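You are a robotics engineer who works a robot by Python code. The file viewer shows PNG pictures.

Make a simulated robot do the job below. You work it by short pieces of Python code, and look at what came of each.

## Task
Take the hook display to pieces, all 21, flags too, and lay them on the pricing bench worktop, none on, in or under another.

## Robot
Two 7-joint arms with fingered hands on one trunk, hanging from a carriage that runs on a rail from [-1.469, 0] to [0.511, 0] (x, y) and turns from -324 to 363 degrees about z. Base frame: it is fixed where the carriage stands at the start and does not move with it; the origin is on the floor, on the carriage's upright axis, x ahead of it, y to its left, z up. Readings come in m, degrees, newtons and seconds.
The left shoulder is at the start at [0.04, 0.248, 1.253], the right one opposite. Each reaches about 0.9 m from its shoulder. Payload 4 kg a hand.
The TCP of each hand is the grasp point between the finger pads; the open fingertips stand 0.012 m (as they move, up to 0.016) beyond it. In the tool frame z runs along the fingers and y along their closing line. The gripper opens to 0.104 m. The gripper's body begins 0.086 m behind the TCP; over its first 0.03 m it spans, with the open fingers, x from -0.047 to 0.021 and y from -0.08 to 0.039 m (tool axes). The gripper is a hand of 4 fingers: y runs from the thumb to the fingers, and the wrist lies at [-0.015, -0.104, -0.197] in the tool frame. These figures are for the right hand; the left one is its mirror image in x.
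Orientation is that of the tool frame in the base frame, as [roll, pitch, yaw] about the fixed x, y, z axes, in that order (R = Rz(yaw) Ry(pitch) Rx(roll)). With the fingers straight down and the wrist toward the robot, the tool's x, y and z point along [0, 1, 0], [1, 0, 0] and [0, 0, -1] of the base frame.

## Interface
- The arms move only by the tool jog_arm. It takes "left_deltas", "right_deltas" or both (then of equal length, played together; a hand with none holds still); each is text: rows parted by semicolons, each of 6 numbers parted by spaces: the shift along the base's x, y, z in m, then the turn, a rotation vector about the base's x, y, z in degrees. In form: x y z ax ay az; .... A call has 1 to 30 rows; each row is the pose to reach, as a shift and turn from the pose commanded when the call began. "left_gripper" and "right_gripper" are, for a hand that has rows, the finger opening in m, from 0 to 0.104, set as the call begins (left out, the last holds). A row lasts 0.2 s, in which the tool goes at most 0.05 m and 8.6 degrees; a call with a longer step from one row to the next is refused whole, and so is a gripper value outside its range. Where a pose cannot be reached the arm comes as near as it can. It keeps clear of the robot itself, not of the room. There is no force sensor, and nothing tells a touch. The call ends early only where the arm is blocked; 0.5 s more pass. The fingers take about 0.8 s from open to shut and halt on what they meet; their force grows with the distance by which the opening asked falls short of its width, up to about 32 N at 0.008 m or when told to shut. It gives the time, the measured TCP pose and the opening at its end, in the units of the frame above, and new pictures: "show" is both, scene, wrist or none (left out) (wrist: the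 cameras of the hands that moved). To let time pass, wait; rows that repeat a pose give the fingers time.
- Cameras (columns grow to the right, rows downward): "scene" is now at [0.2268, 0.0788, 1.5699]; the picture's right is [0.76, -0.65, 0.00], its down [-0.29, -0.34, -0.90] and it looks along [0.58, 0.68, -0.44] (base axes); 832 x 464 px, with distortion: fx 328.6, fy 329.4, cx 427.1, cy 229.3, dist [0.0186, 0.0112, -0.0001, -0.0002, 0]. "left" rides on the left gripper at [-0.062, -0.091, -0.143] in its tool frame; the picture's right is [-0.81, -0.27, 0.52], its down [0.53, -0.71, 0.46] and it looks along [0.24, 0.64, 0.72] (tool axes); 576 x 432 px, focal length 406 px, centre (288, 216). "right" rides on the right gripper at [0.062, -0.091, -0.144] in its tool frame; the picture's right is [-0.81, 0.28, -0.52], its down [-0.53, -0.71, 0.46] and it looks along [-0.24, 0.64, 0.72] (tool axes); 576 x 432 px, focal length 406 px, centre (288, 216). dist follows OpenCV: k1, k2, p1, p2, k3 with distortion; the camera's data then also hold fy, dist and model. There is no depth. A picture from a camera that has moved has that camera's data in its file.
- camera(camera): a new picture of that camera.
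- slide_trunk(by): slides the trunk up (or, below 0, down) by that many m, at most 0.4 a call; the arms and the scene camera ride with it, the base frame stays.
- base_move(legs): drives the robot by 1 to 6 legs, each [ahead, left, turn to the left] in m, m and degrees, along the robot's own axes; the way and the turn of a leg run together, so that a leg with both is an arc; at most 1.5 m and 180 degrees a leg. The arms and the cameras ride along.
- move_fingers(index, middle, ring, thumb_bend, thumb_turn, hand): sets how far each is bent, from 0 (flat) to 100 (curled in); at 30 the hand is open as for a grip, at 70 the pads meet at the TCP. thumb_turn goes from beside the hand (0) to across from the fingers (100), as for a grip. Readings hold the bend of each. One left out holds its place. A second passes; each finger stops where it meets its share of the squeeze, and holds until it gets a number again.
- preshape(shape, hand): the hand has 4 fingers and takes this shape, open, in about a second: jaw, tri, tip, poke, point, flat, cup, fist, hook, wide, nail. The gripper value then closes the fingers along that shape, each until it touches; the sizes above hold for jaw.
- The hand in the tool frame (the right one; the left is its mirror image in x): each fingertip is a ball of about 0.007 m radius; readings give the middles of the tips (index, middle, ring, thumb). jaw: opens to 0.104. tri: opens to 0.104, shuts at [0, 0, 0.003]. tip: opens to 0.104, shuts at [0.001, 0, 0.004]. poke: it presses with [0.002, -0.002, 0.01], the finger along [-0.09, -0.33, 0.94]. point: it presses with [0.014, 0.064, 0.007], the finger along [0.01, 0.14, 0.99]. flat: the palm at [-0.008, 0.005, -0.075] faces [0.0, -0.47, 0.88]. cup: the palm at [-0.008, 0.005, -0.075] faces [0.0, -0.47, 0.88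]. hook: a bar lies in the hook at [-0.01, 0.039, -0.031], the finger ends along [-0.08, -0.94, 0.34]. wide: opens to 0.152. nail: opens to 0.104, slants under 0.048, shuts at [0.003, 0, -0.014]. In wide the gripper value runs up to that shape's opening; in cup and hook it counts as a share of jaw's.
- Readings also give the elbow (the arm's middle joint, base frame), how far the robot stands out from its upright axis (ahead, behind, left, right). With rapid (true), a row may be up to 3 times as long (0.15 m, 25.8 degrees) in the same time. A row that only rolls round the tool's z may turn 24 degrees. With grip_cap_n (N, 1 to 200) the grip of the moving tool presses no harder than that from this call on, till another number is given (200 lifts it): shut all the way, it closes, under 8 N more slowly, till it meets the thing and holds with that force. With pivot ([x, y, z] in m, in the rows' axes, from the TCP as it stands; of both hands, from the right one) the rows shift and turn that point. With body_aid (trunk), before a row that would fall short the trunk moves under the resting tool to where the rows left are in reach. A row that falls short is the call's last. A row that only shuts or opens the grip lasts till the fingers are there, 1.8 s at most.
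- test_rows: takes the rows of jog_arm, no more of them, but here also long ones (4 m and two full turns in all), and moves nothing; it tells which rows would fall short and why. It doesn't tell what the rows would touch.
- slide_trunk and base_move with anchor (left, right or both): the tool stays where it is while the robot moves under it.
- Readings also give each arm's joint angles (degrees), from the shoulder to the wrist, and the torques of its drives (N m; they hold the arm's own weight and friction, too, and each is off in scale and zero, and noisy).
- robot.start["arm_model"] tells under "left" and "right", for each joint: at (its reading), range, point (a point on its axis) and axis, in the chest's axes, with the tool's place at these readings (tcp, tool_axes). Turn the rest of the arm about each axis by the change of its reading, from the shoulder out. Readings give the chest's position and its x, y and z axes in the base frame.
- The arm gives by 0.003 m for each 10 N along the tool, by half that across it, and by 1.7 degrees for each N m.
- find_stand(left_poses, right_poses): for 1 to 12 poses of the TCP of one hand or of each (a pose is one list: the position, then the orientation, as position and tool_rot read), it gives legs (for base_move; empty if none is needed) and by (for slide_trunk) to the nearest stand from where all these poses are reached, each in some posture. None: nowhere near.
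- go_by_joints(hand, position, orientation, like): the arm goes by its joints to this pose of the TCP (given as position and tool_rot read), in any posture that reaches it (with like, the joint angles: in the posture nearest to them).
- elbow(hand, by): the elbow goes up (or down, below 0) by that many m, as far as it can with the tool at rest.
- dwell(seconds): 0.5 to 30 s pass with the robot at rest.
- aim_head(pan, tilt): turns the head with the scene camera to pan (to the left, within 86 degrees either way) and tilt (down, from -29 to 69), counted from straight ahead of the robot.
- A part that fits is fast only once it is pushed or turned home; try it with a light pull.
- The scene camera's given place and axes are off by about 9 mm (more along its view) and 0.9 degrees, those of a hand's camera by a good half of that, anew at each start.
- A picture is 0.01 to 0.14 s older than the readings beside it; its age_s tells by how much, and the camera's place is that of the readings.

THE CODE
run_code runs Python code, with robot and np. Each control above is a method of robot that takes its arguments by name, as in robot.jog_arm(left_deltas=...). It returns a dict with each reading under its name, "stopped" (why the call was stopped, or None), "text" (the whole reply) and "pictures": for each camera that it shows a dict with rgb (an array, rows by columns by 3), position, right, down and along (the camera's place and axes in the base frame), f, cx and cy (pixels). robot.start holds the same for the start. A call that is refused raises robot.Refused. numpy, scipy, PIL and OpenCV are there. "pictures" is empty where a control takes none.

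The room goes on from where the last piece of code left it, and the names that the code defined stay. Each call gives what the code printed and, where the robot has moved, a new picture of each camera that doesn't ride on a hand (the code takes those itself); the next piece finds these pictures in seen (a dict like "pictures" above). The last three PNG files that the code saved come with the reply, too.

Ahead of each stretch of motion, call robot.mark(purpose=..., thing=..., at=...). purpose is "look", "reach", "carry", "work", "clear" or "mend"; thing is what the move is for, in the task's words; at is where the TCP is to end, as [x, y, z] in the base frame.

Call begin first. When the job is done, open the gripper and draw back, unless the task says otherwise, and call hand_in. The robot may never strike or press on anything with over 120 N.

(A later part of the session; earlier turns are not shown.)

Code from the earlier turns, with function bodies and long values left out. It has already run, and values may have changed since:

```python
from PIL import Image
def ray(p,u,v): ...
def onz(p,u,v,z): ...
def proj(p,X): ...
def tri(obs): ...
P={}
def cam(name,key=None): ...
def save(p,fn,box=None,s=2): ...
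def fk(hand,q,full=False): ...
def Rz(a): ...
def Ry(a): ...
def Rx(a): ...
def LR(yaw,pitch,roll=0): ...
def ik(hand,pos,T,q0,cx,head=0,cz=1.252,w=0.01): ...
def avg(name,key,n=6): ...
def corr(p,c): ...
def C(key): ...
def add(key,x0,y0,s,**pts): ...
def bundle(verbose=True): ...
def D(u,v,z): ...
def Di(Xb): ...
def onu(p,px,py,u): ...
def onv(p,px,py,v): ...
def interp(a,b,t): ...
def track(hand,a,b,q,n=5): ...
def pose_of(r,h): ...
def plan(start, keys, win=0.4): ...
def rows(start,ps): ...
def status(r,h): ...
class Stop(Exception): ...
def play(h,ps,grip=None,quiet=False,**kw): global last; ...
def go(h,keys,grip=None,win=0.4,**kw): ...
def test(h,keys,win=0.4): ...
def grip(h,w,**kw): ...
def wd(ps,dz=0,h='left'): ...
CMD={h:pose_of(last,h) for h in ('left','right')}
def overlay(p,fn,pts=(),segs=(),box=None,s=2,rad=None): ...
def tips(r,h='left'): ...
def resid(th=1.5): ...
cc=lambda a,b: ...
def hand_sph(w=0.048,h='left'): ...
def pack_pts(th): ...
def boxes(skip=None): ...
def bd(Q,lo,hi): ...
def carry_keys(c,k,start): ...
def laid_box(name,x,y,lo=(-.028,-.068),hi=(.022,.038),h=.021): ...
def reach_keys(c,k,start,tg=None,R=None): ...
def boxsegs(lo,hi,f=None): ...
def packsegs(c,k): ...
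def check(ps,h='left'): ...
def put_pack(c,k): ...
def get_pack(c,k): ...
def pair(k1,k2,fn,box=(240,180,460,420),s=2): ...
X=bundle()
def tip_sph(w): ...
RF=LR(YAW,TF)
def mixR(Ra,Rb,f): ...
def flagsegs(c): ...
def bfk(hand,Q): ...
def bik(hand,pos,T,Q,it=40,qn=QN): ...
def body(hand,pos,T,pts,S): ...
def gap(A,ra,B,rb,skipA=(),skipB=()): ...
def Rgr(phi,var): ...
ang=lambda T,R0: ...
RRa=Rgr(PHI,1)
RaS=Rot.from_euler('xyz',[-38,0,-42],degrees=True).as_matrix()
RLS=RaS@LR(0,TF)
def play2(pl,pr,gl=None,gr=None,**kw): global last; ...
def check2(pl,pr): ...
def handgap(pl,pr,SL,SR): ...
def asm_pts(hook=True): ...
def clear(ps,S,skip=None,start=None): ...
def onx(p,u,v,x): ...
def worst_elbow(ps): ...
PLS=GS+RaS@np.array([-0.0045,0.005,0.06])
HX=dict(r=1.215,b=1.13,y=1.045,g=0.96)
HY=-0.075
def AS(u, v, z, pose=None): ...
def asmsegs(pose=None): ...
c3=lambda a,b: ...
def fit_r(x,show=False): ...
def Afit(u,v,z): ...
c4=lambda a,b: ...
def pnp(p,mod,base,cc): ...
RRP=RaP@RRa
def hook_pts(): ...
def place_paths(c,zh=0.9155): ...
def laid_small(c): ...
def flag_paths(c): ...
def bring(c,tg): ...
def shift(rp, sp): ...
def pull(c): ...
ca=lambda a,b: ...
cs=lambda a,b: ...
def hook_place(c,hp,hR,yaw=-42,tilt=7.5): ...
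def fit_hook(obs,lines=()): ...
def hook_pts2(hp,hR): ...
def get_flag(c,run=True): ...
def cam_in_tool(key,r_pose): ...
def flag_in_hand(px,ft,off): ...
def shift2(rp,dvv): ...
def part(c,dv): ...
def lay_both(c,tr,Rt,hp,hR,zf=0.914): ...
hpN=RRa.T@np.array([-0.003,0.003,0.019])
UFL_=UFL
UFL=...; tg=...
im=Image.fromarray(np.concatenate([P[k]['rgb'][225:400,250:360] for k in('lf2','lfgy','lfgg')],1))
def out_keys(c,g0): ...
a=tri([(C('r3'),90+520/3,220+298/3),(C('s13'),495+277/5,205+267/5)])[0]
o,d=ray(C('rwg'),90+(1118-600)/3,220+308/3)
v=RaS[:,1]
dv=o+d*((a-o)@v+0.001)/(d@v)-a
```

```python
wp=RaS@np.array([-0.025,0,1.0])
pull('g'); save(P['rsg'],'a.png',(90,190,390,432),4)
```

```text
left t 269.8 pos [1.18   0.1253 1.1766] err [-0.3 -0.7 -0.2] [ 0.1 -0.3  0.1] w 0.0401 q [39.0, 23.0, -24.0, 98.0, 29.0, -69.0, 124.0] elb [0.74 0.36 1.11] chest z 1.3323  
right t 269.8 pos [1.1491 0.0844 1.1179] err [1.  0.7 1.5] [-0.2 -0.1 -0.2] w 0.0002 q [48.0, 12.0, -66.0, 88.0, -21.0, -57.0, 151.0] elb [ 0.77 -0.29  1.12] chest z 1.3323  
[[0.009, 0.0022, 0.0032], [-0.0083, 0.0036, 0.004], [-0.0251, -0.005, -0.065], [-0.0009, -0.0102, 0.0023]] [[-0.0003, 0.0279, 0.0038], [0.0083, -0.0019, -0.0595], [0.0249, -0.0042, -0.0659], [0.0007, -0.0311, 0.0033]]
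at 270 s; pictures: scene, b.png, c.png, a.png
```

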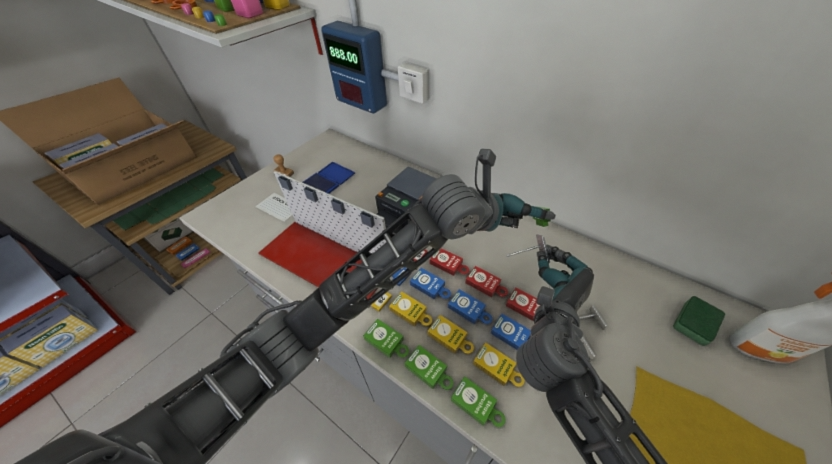

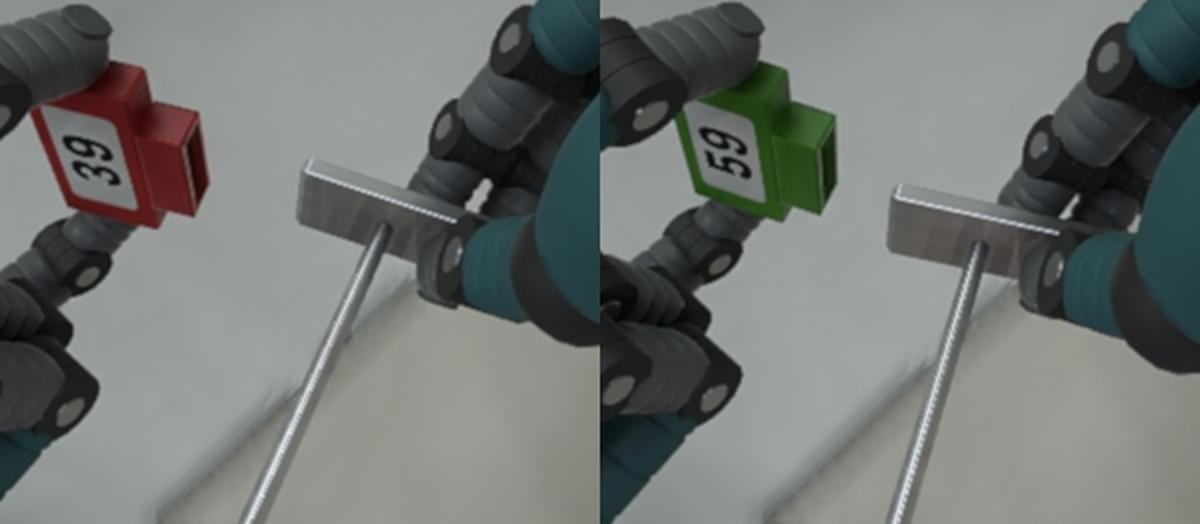

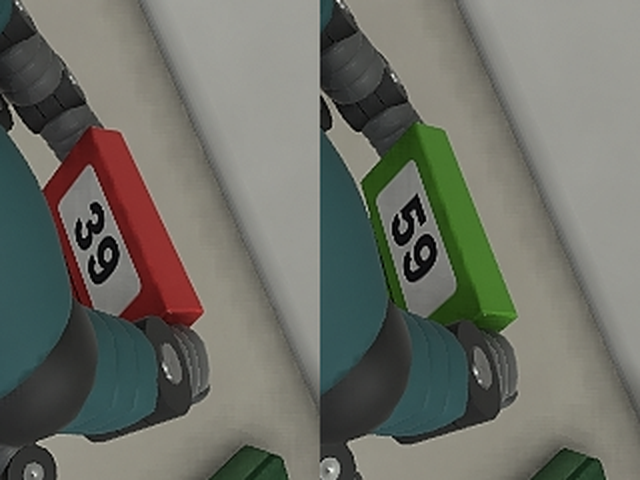

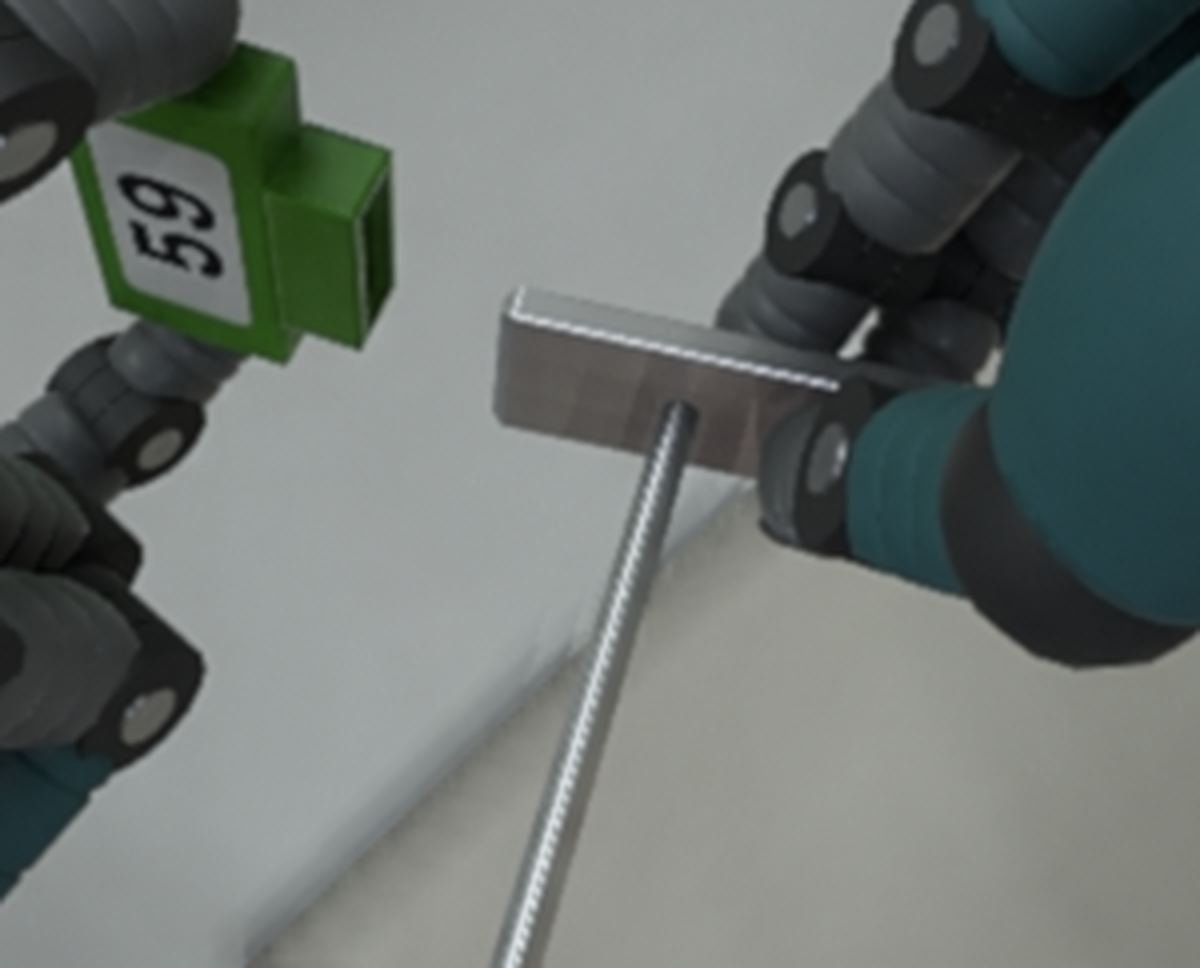

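```python
hRg=RRa.T@Ry(-10); Rt=Rz(-9)@RRP
print(np.degrees(np.arctan2(*(Rt@hRg[:,0])[[1,0]])))
lay_both('g',np.array([HX['g'],HY,0.916]),Rt,hpN,hRg)
```

```text
-40.89121699491079
20 19 0.33 -0.38 [((12.3, 18, 1), 'g0'), ((14.5, 18, 0), 'yflagL'), ((14.5, 18, 24), 'foot'), ((25.5, 18, 1), 'y0')] [((10.2, 17, 24), 'yhookR'), ((24.0, 15, 27), 'g2'), ((41.2, 17, 24), 'yhookP'), ((47.1, 15, 26), 'y2')] (0.017, 0, [27, 22])
left t 274.1 pos [0.895  0.3749 0.914 ] err [ 0.  -0.1  0. ] [ 0.   0.4 -0.1] w 0.0398 q [12.0, 76.0, -49.0, 126.0, 11.0, -66.0, 60.0] elb [0.56 0.56 1.24] chest z 1.3332  
right t 274.1 pos [ 0.9592 -0.0736  0.9166] err [-0.8  1.4  0.6] [ 0.   0.2 -0.1] w 0.0002 q [37.0, 26.0, -78.0, 108.0, -8.0, -101.0, 127.0] elb [ 0.7  -0.36  1.09] chest z 1.3332  
[[0.0074, 0.0017, 0.0043], [-0.0087, 0.0035, 0.0035], [-0.0251, -0.005, -0.065], [0.0012, -0.0109, 0.0022]] [0.503, 0.094, 0.633, 0.429]
left t 275.4 pos [0.8952 0.375  0.9144] err [0.2 0.  0.4] [ 0.   0.4 -0.1] w 0.0694 q [12.0, 76.0, -49.0, 126.0, 12.0, -66.0, 60.0] elb [0.56 0.56 1.24] chest z 1.3332  
right t 275.4 pos [ 0.9593 -0.0736  0.9168] err [-0.7  1.4  0.8] [ 0.   0.2 -0.1] w 0.0204 q [37.0, 26.0, -78.0, 108.0, -8.0, -101.0, 127.0] elb [ 0.7  -0.36  1.09] chest z 1.3332
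at 275 s; pictures: scene, a.png, b.png
```

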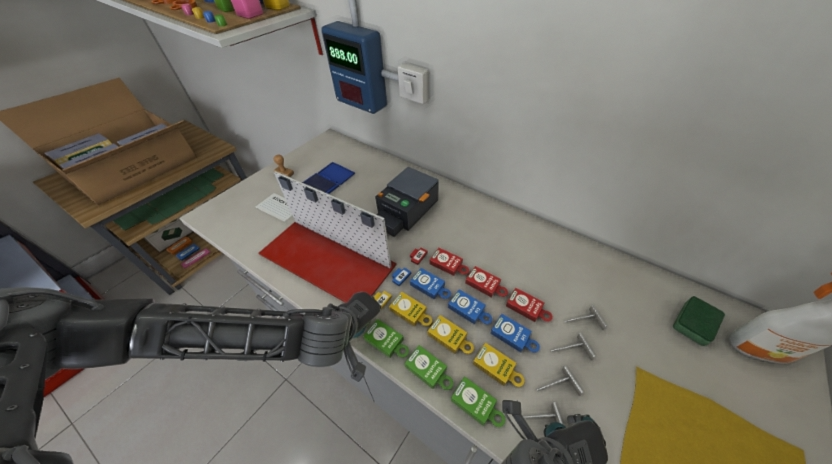

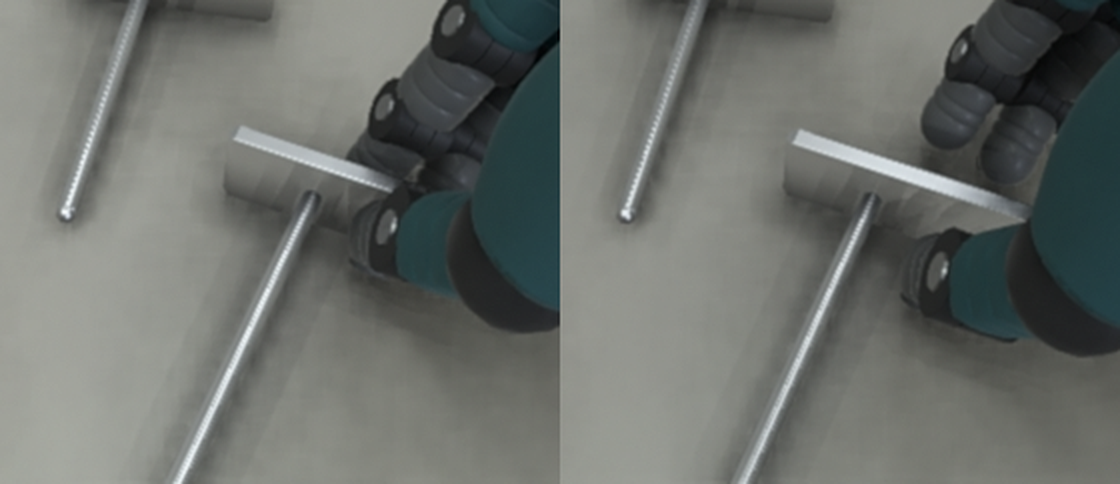

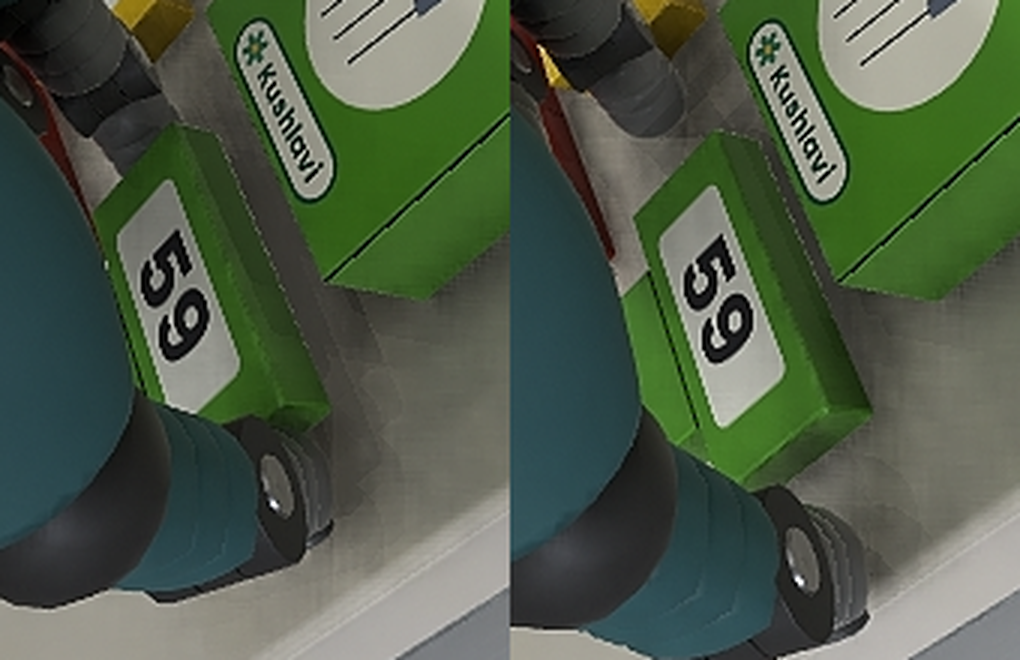

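```python
sl,sr=CMD['left'],CMD['right']
el=np.array([0.92,0.50,1.14]); er=np.array([0.99,-0.06,1.10])
robot.mark(purpose='clear',thing='green flag and its hook',at=el.tolist())
pl=plan(sl,[(sl[0]+[0,0,0.02],sl[1],0.07),(sl[0]+[0,0,0.065],sl[1],0.18)],0.3); pr=plan(sr,[(sr[0]+[0,0,0.02],sr[1],0.07),(sr[0]+[0,0,0.065],sr[1],0.18)],0.3)
pl2=plan(pl[-1],[(el,LR(-90,90),0.18)],0.3); pr2=plan(pr[-1],[(er,sr[1],0.12)],0.3)
print(wd(pl2,0.08),worst_elbow(pr+pr2).min(),clear(pl2,tip_sph(0.104))[:2],clear(pr2,hand_sph(0.104,'right'))[:2])
check2(pl+pl2,pr+pr2)
play2(pl,pr)
avg('left','lz0',2); avg('right','rz0',2)
r=play2(pl2,pr2,gl=0.104,gr=0.104); print(r['stands out'])
avg('scene','sz',5); save(P['sz'],'a.png',(240,140,660,464),3)
save(avg('left','lz',3),'b.png'); save(avg('right','rz',3),'c.png')
```

```text
[0.33 0.33 0.33 0.34 0.36 0.37 0.39 0.4 ] -0.38 [((61.9, 4, 1), 'board'), ((69.9, 0, 0), 'yflagL')] [((55.9, 0, 9), 'ghookP'), ((61.2, 0, 9), 'ghookR')]
left t 276.8 pos [0.895  0.3751 0.9811] err [0.  0.1 2.1] [0.  0.3 0. ] w 0.0693 q [16.0, 82.0, -45.0, 133.0, 21.0, -69.0, 58.0] elb [0.56 0.57 1.28] chest z 1.3329  
right t 276.8 pos [ 0.9593 -0.0758  0.9803] err [-0.7 -0.8 -0.7] [-0.1  0.1 -0.1] w 0.0204 q [40.0, 27.0, -74.0, 116.0, -4.0, -108.0, 123.0] elb [ 0.72 -0.37  1.11] chest z 1.3329  
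left t 279.5 pos [0.9216 0.4985 1.1385] err [ 1.6 -1.5 -1.5] [ 0.1 -0.1 -0.2] w 0.102 q [28.0, 116.0, -42.0, 118.0, 93.0, -34.0, 19.0] elb [0.48 0.55 1.45] chest z 1.3305  
right t 279.5 pos [ 0.9893 -0.059   1.1002] err [-0.7  1.   0.2] [0.  0.2 0.1] w 0.0967 q [69.0, 26.0, -82.0, 117.0, 23.0, -115.0, 131.0] elb [ 0.8  -0.37  1.22] chest z 1.3305  
[0.568, 0.094, 0.619, 0.424]
at 281 s; pictures: scene, a.png, b.png, c.png
```

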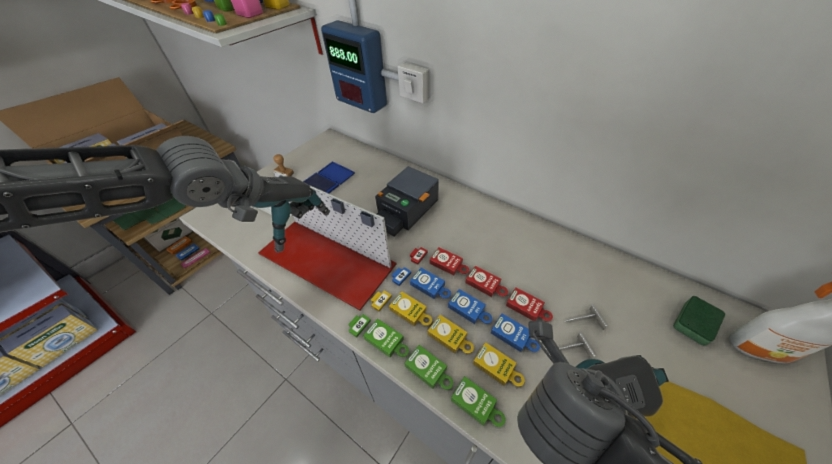

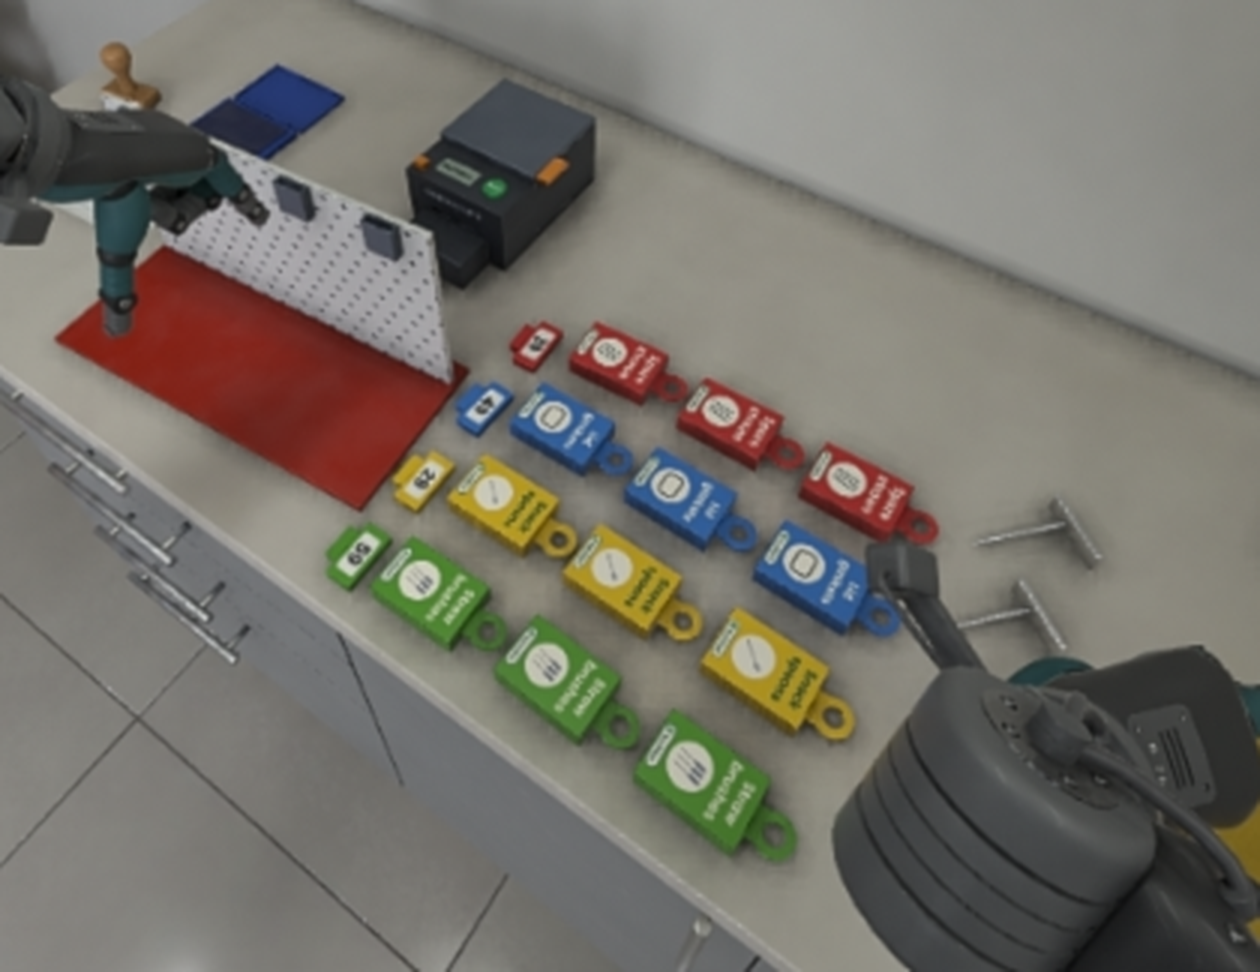

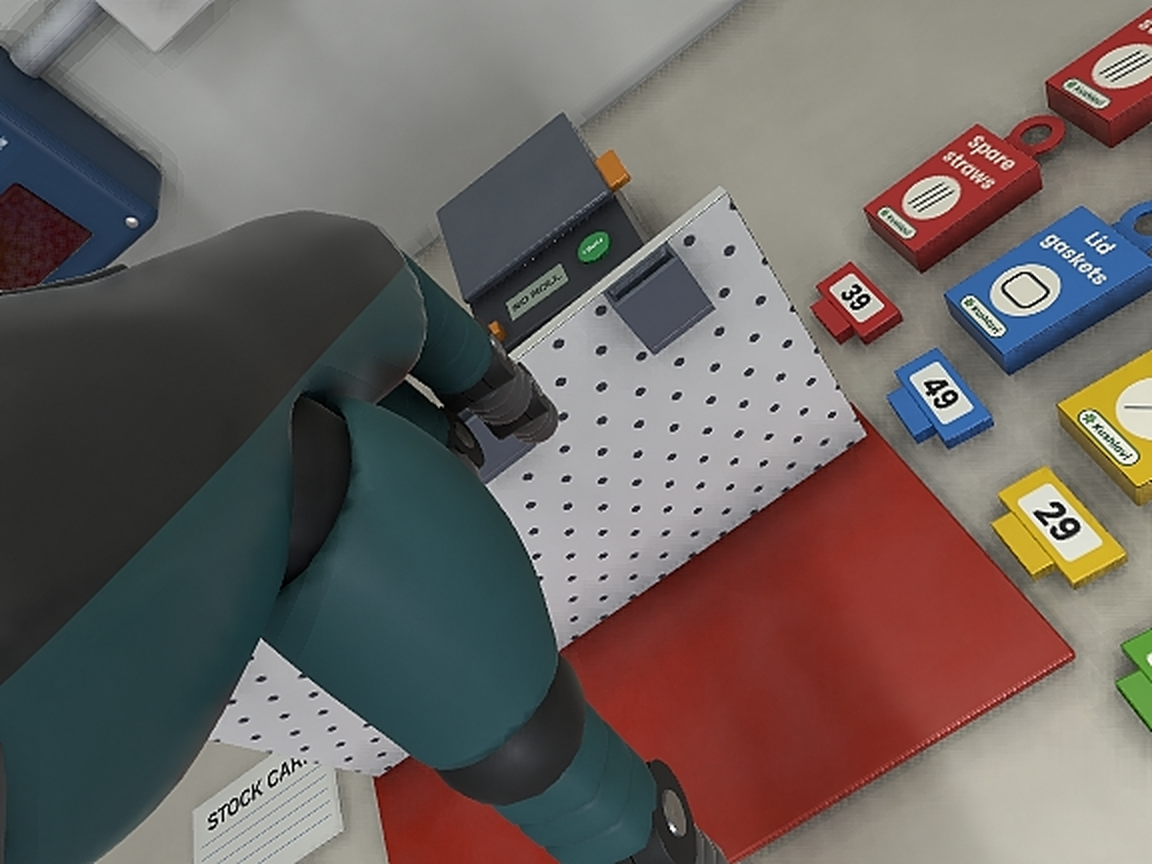

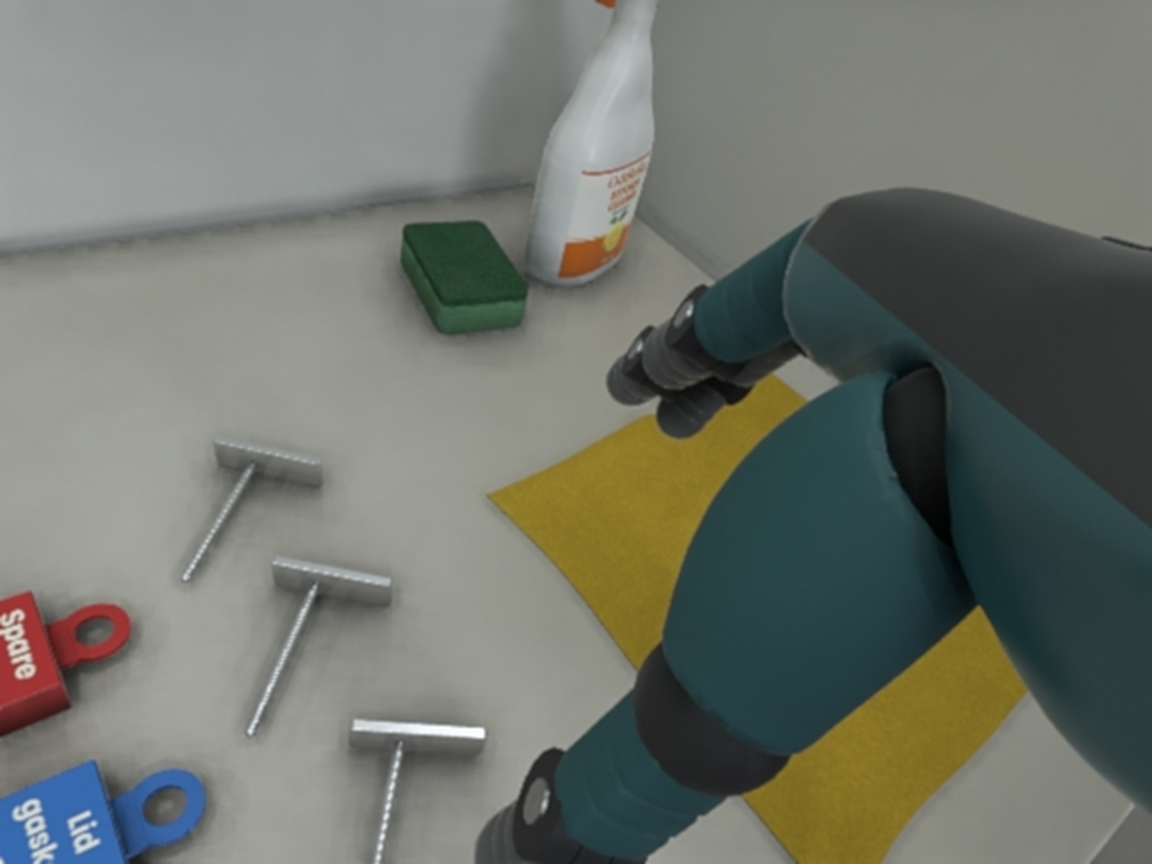

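```python
save(P['rz0'],'a.png'); save(P['lz0'],'b.png')
print('foot corner now',onz(C('lz'),1075/2,655/2,0.9037),'before',X['fFR'])
save(P['lz'],'c.png',(380,160,480,260),9)
```

```text
foot corner now [0.9248 0.4043 0.9037] before [0.9261 0.4058 0.9025]
at 281 s; pictures: a.png, b.png, c.png
```

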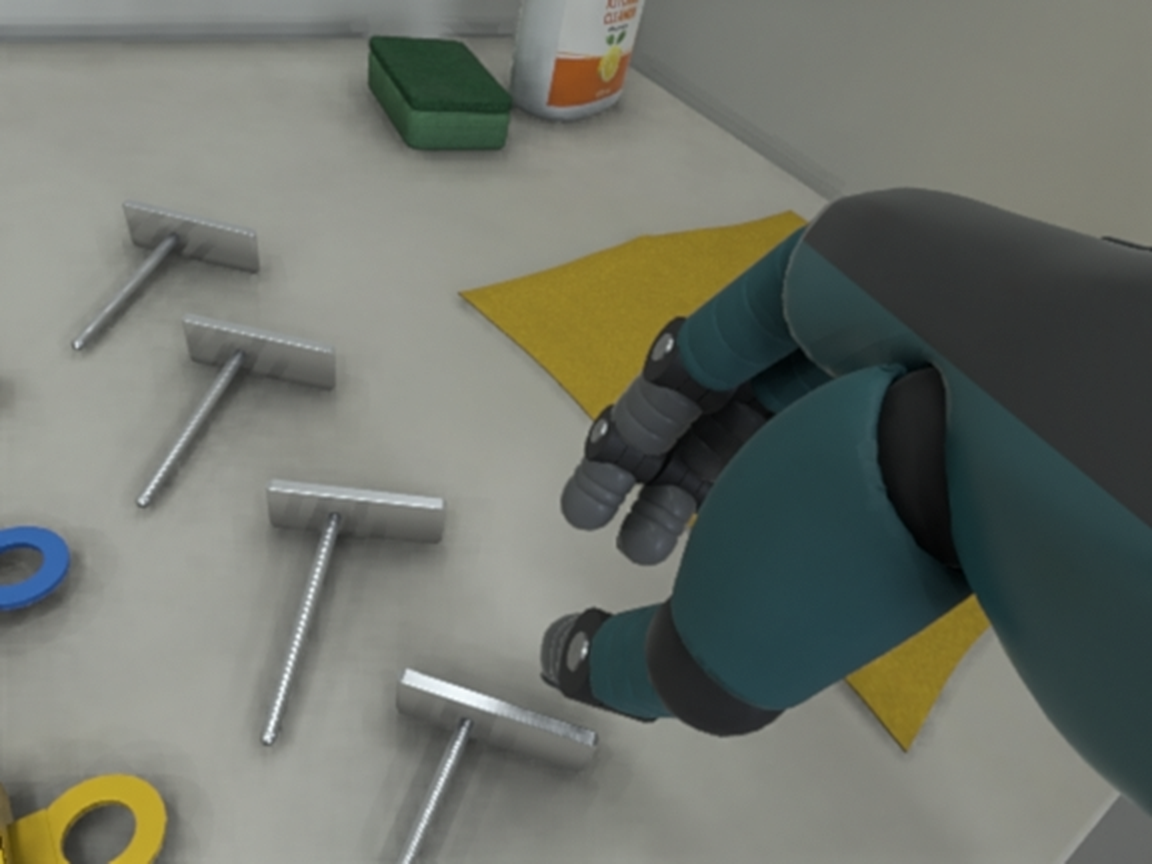

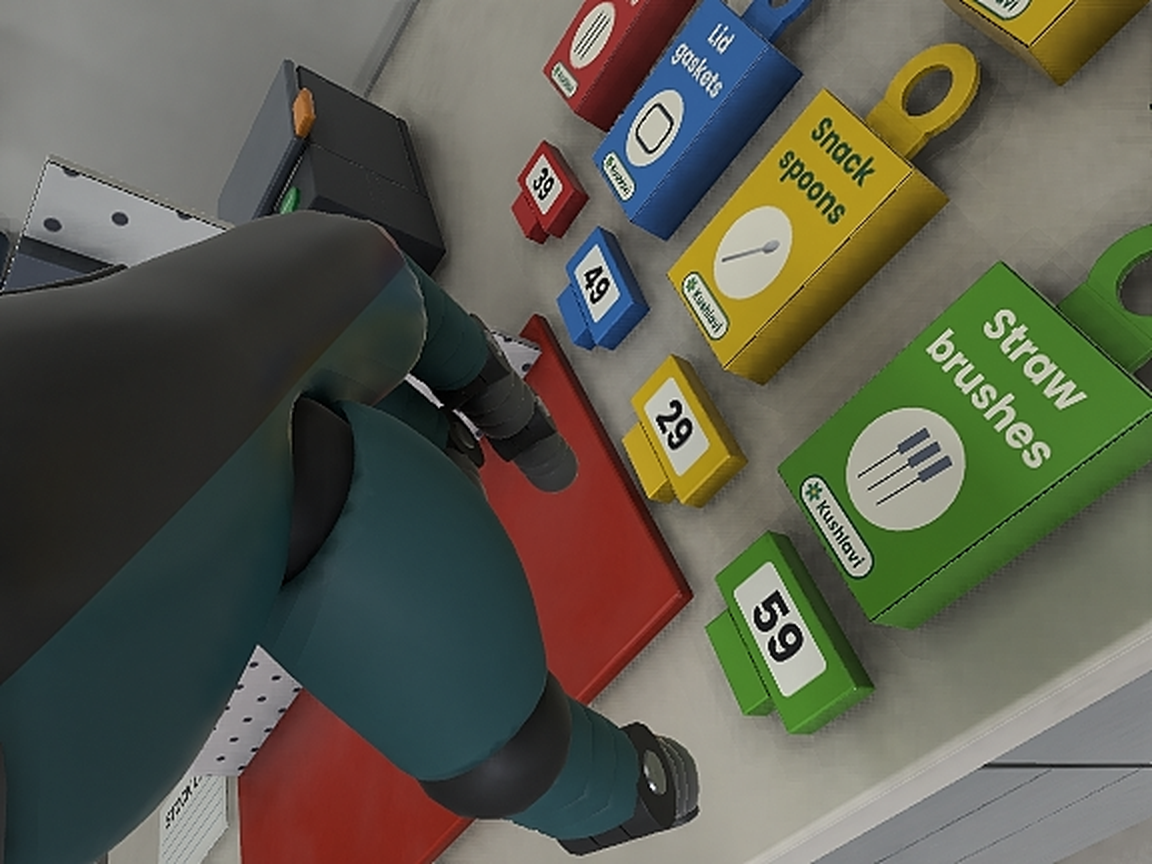

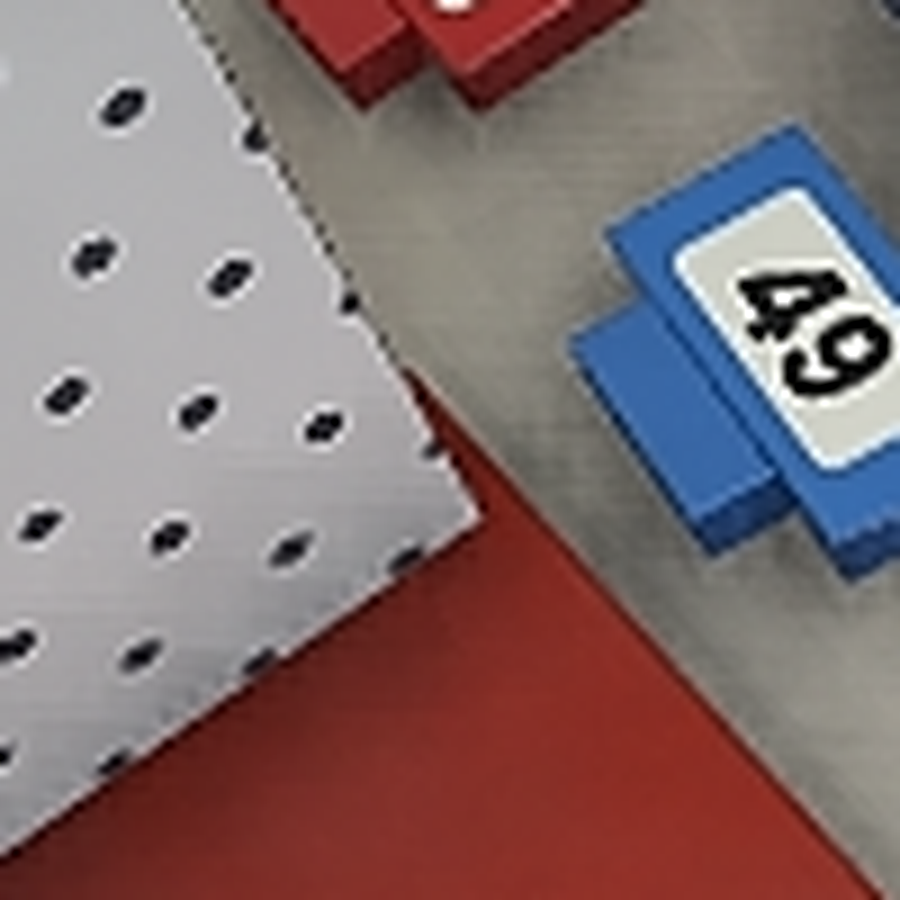

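Request:
hand_in()

```text
Handed in.
```

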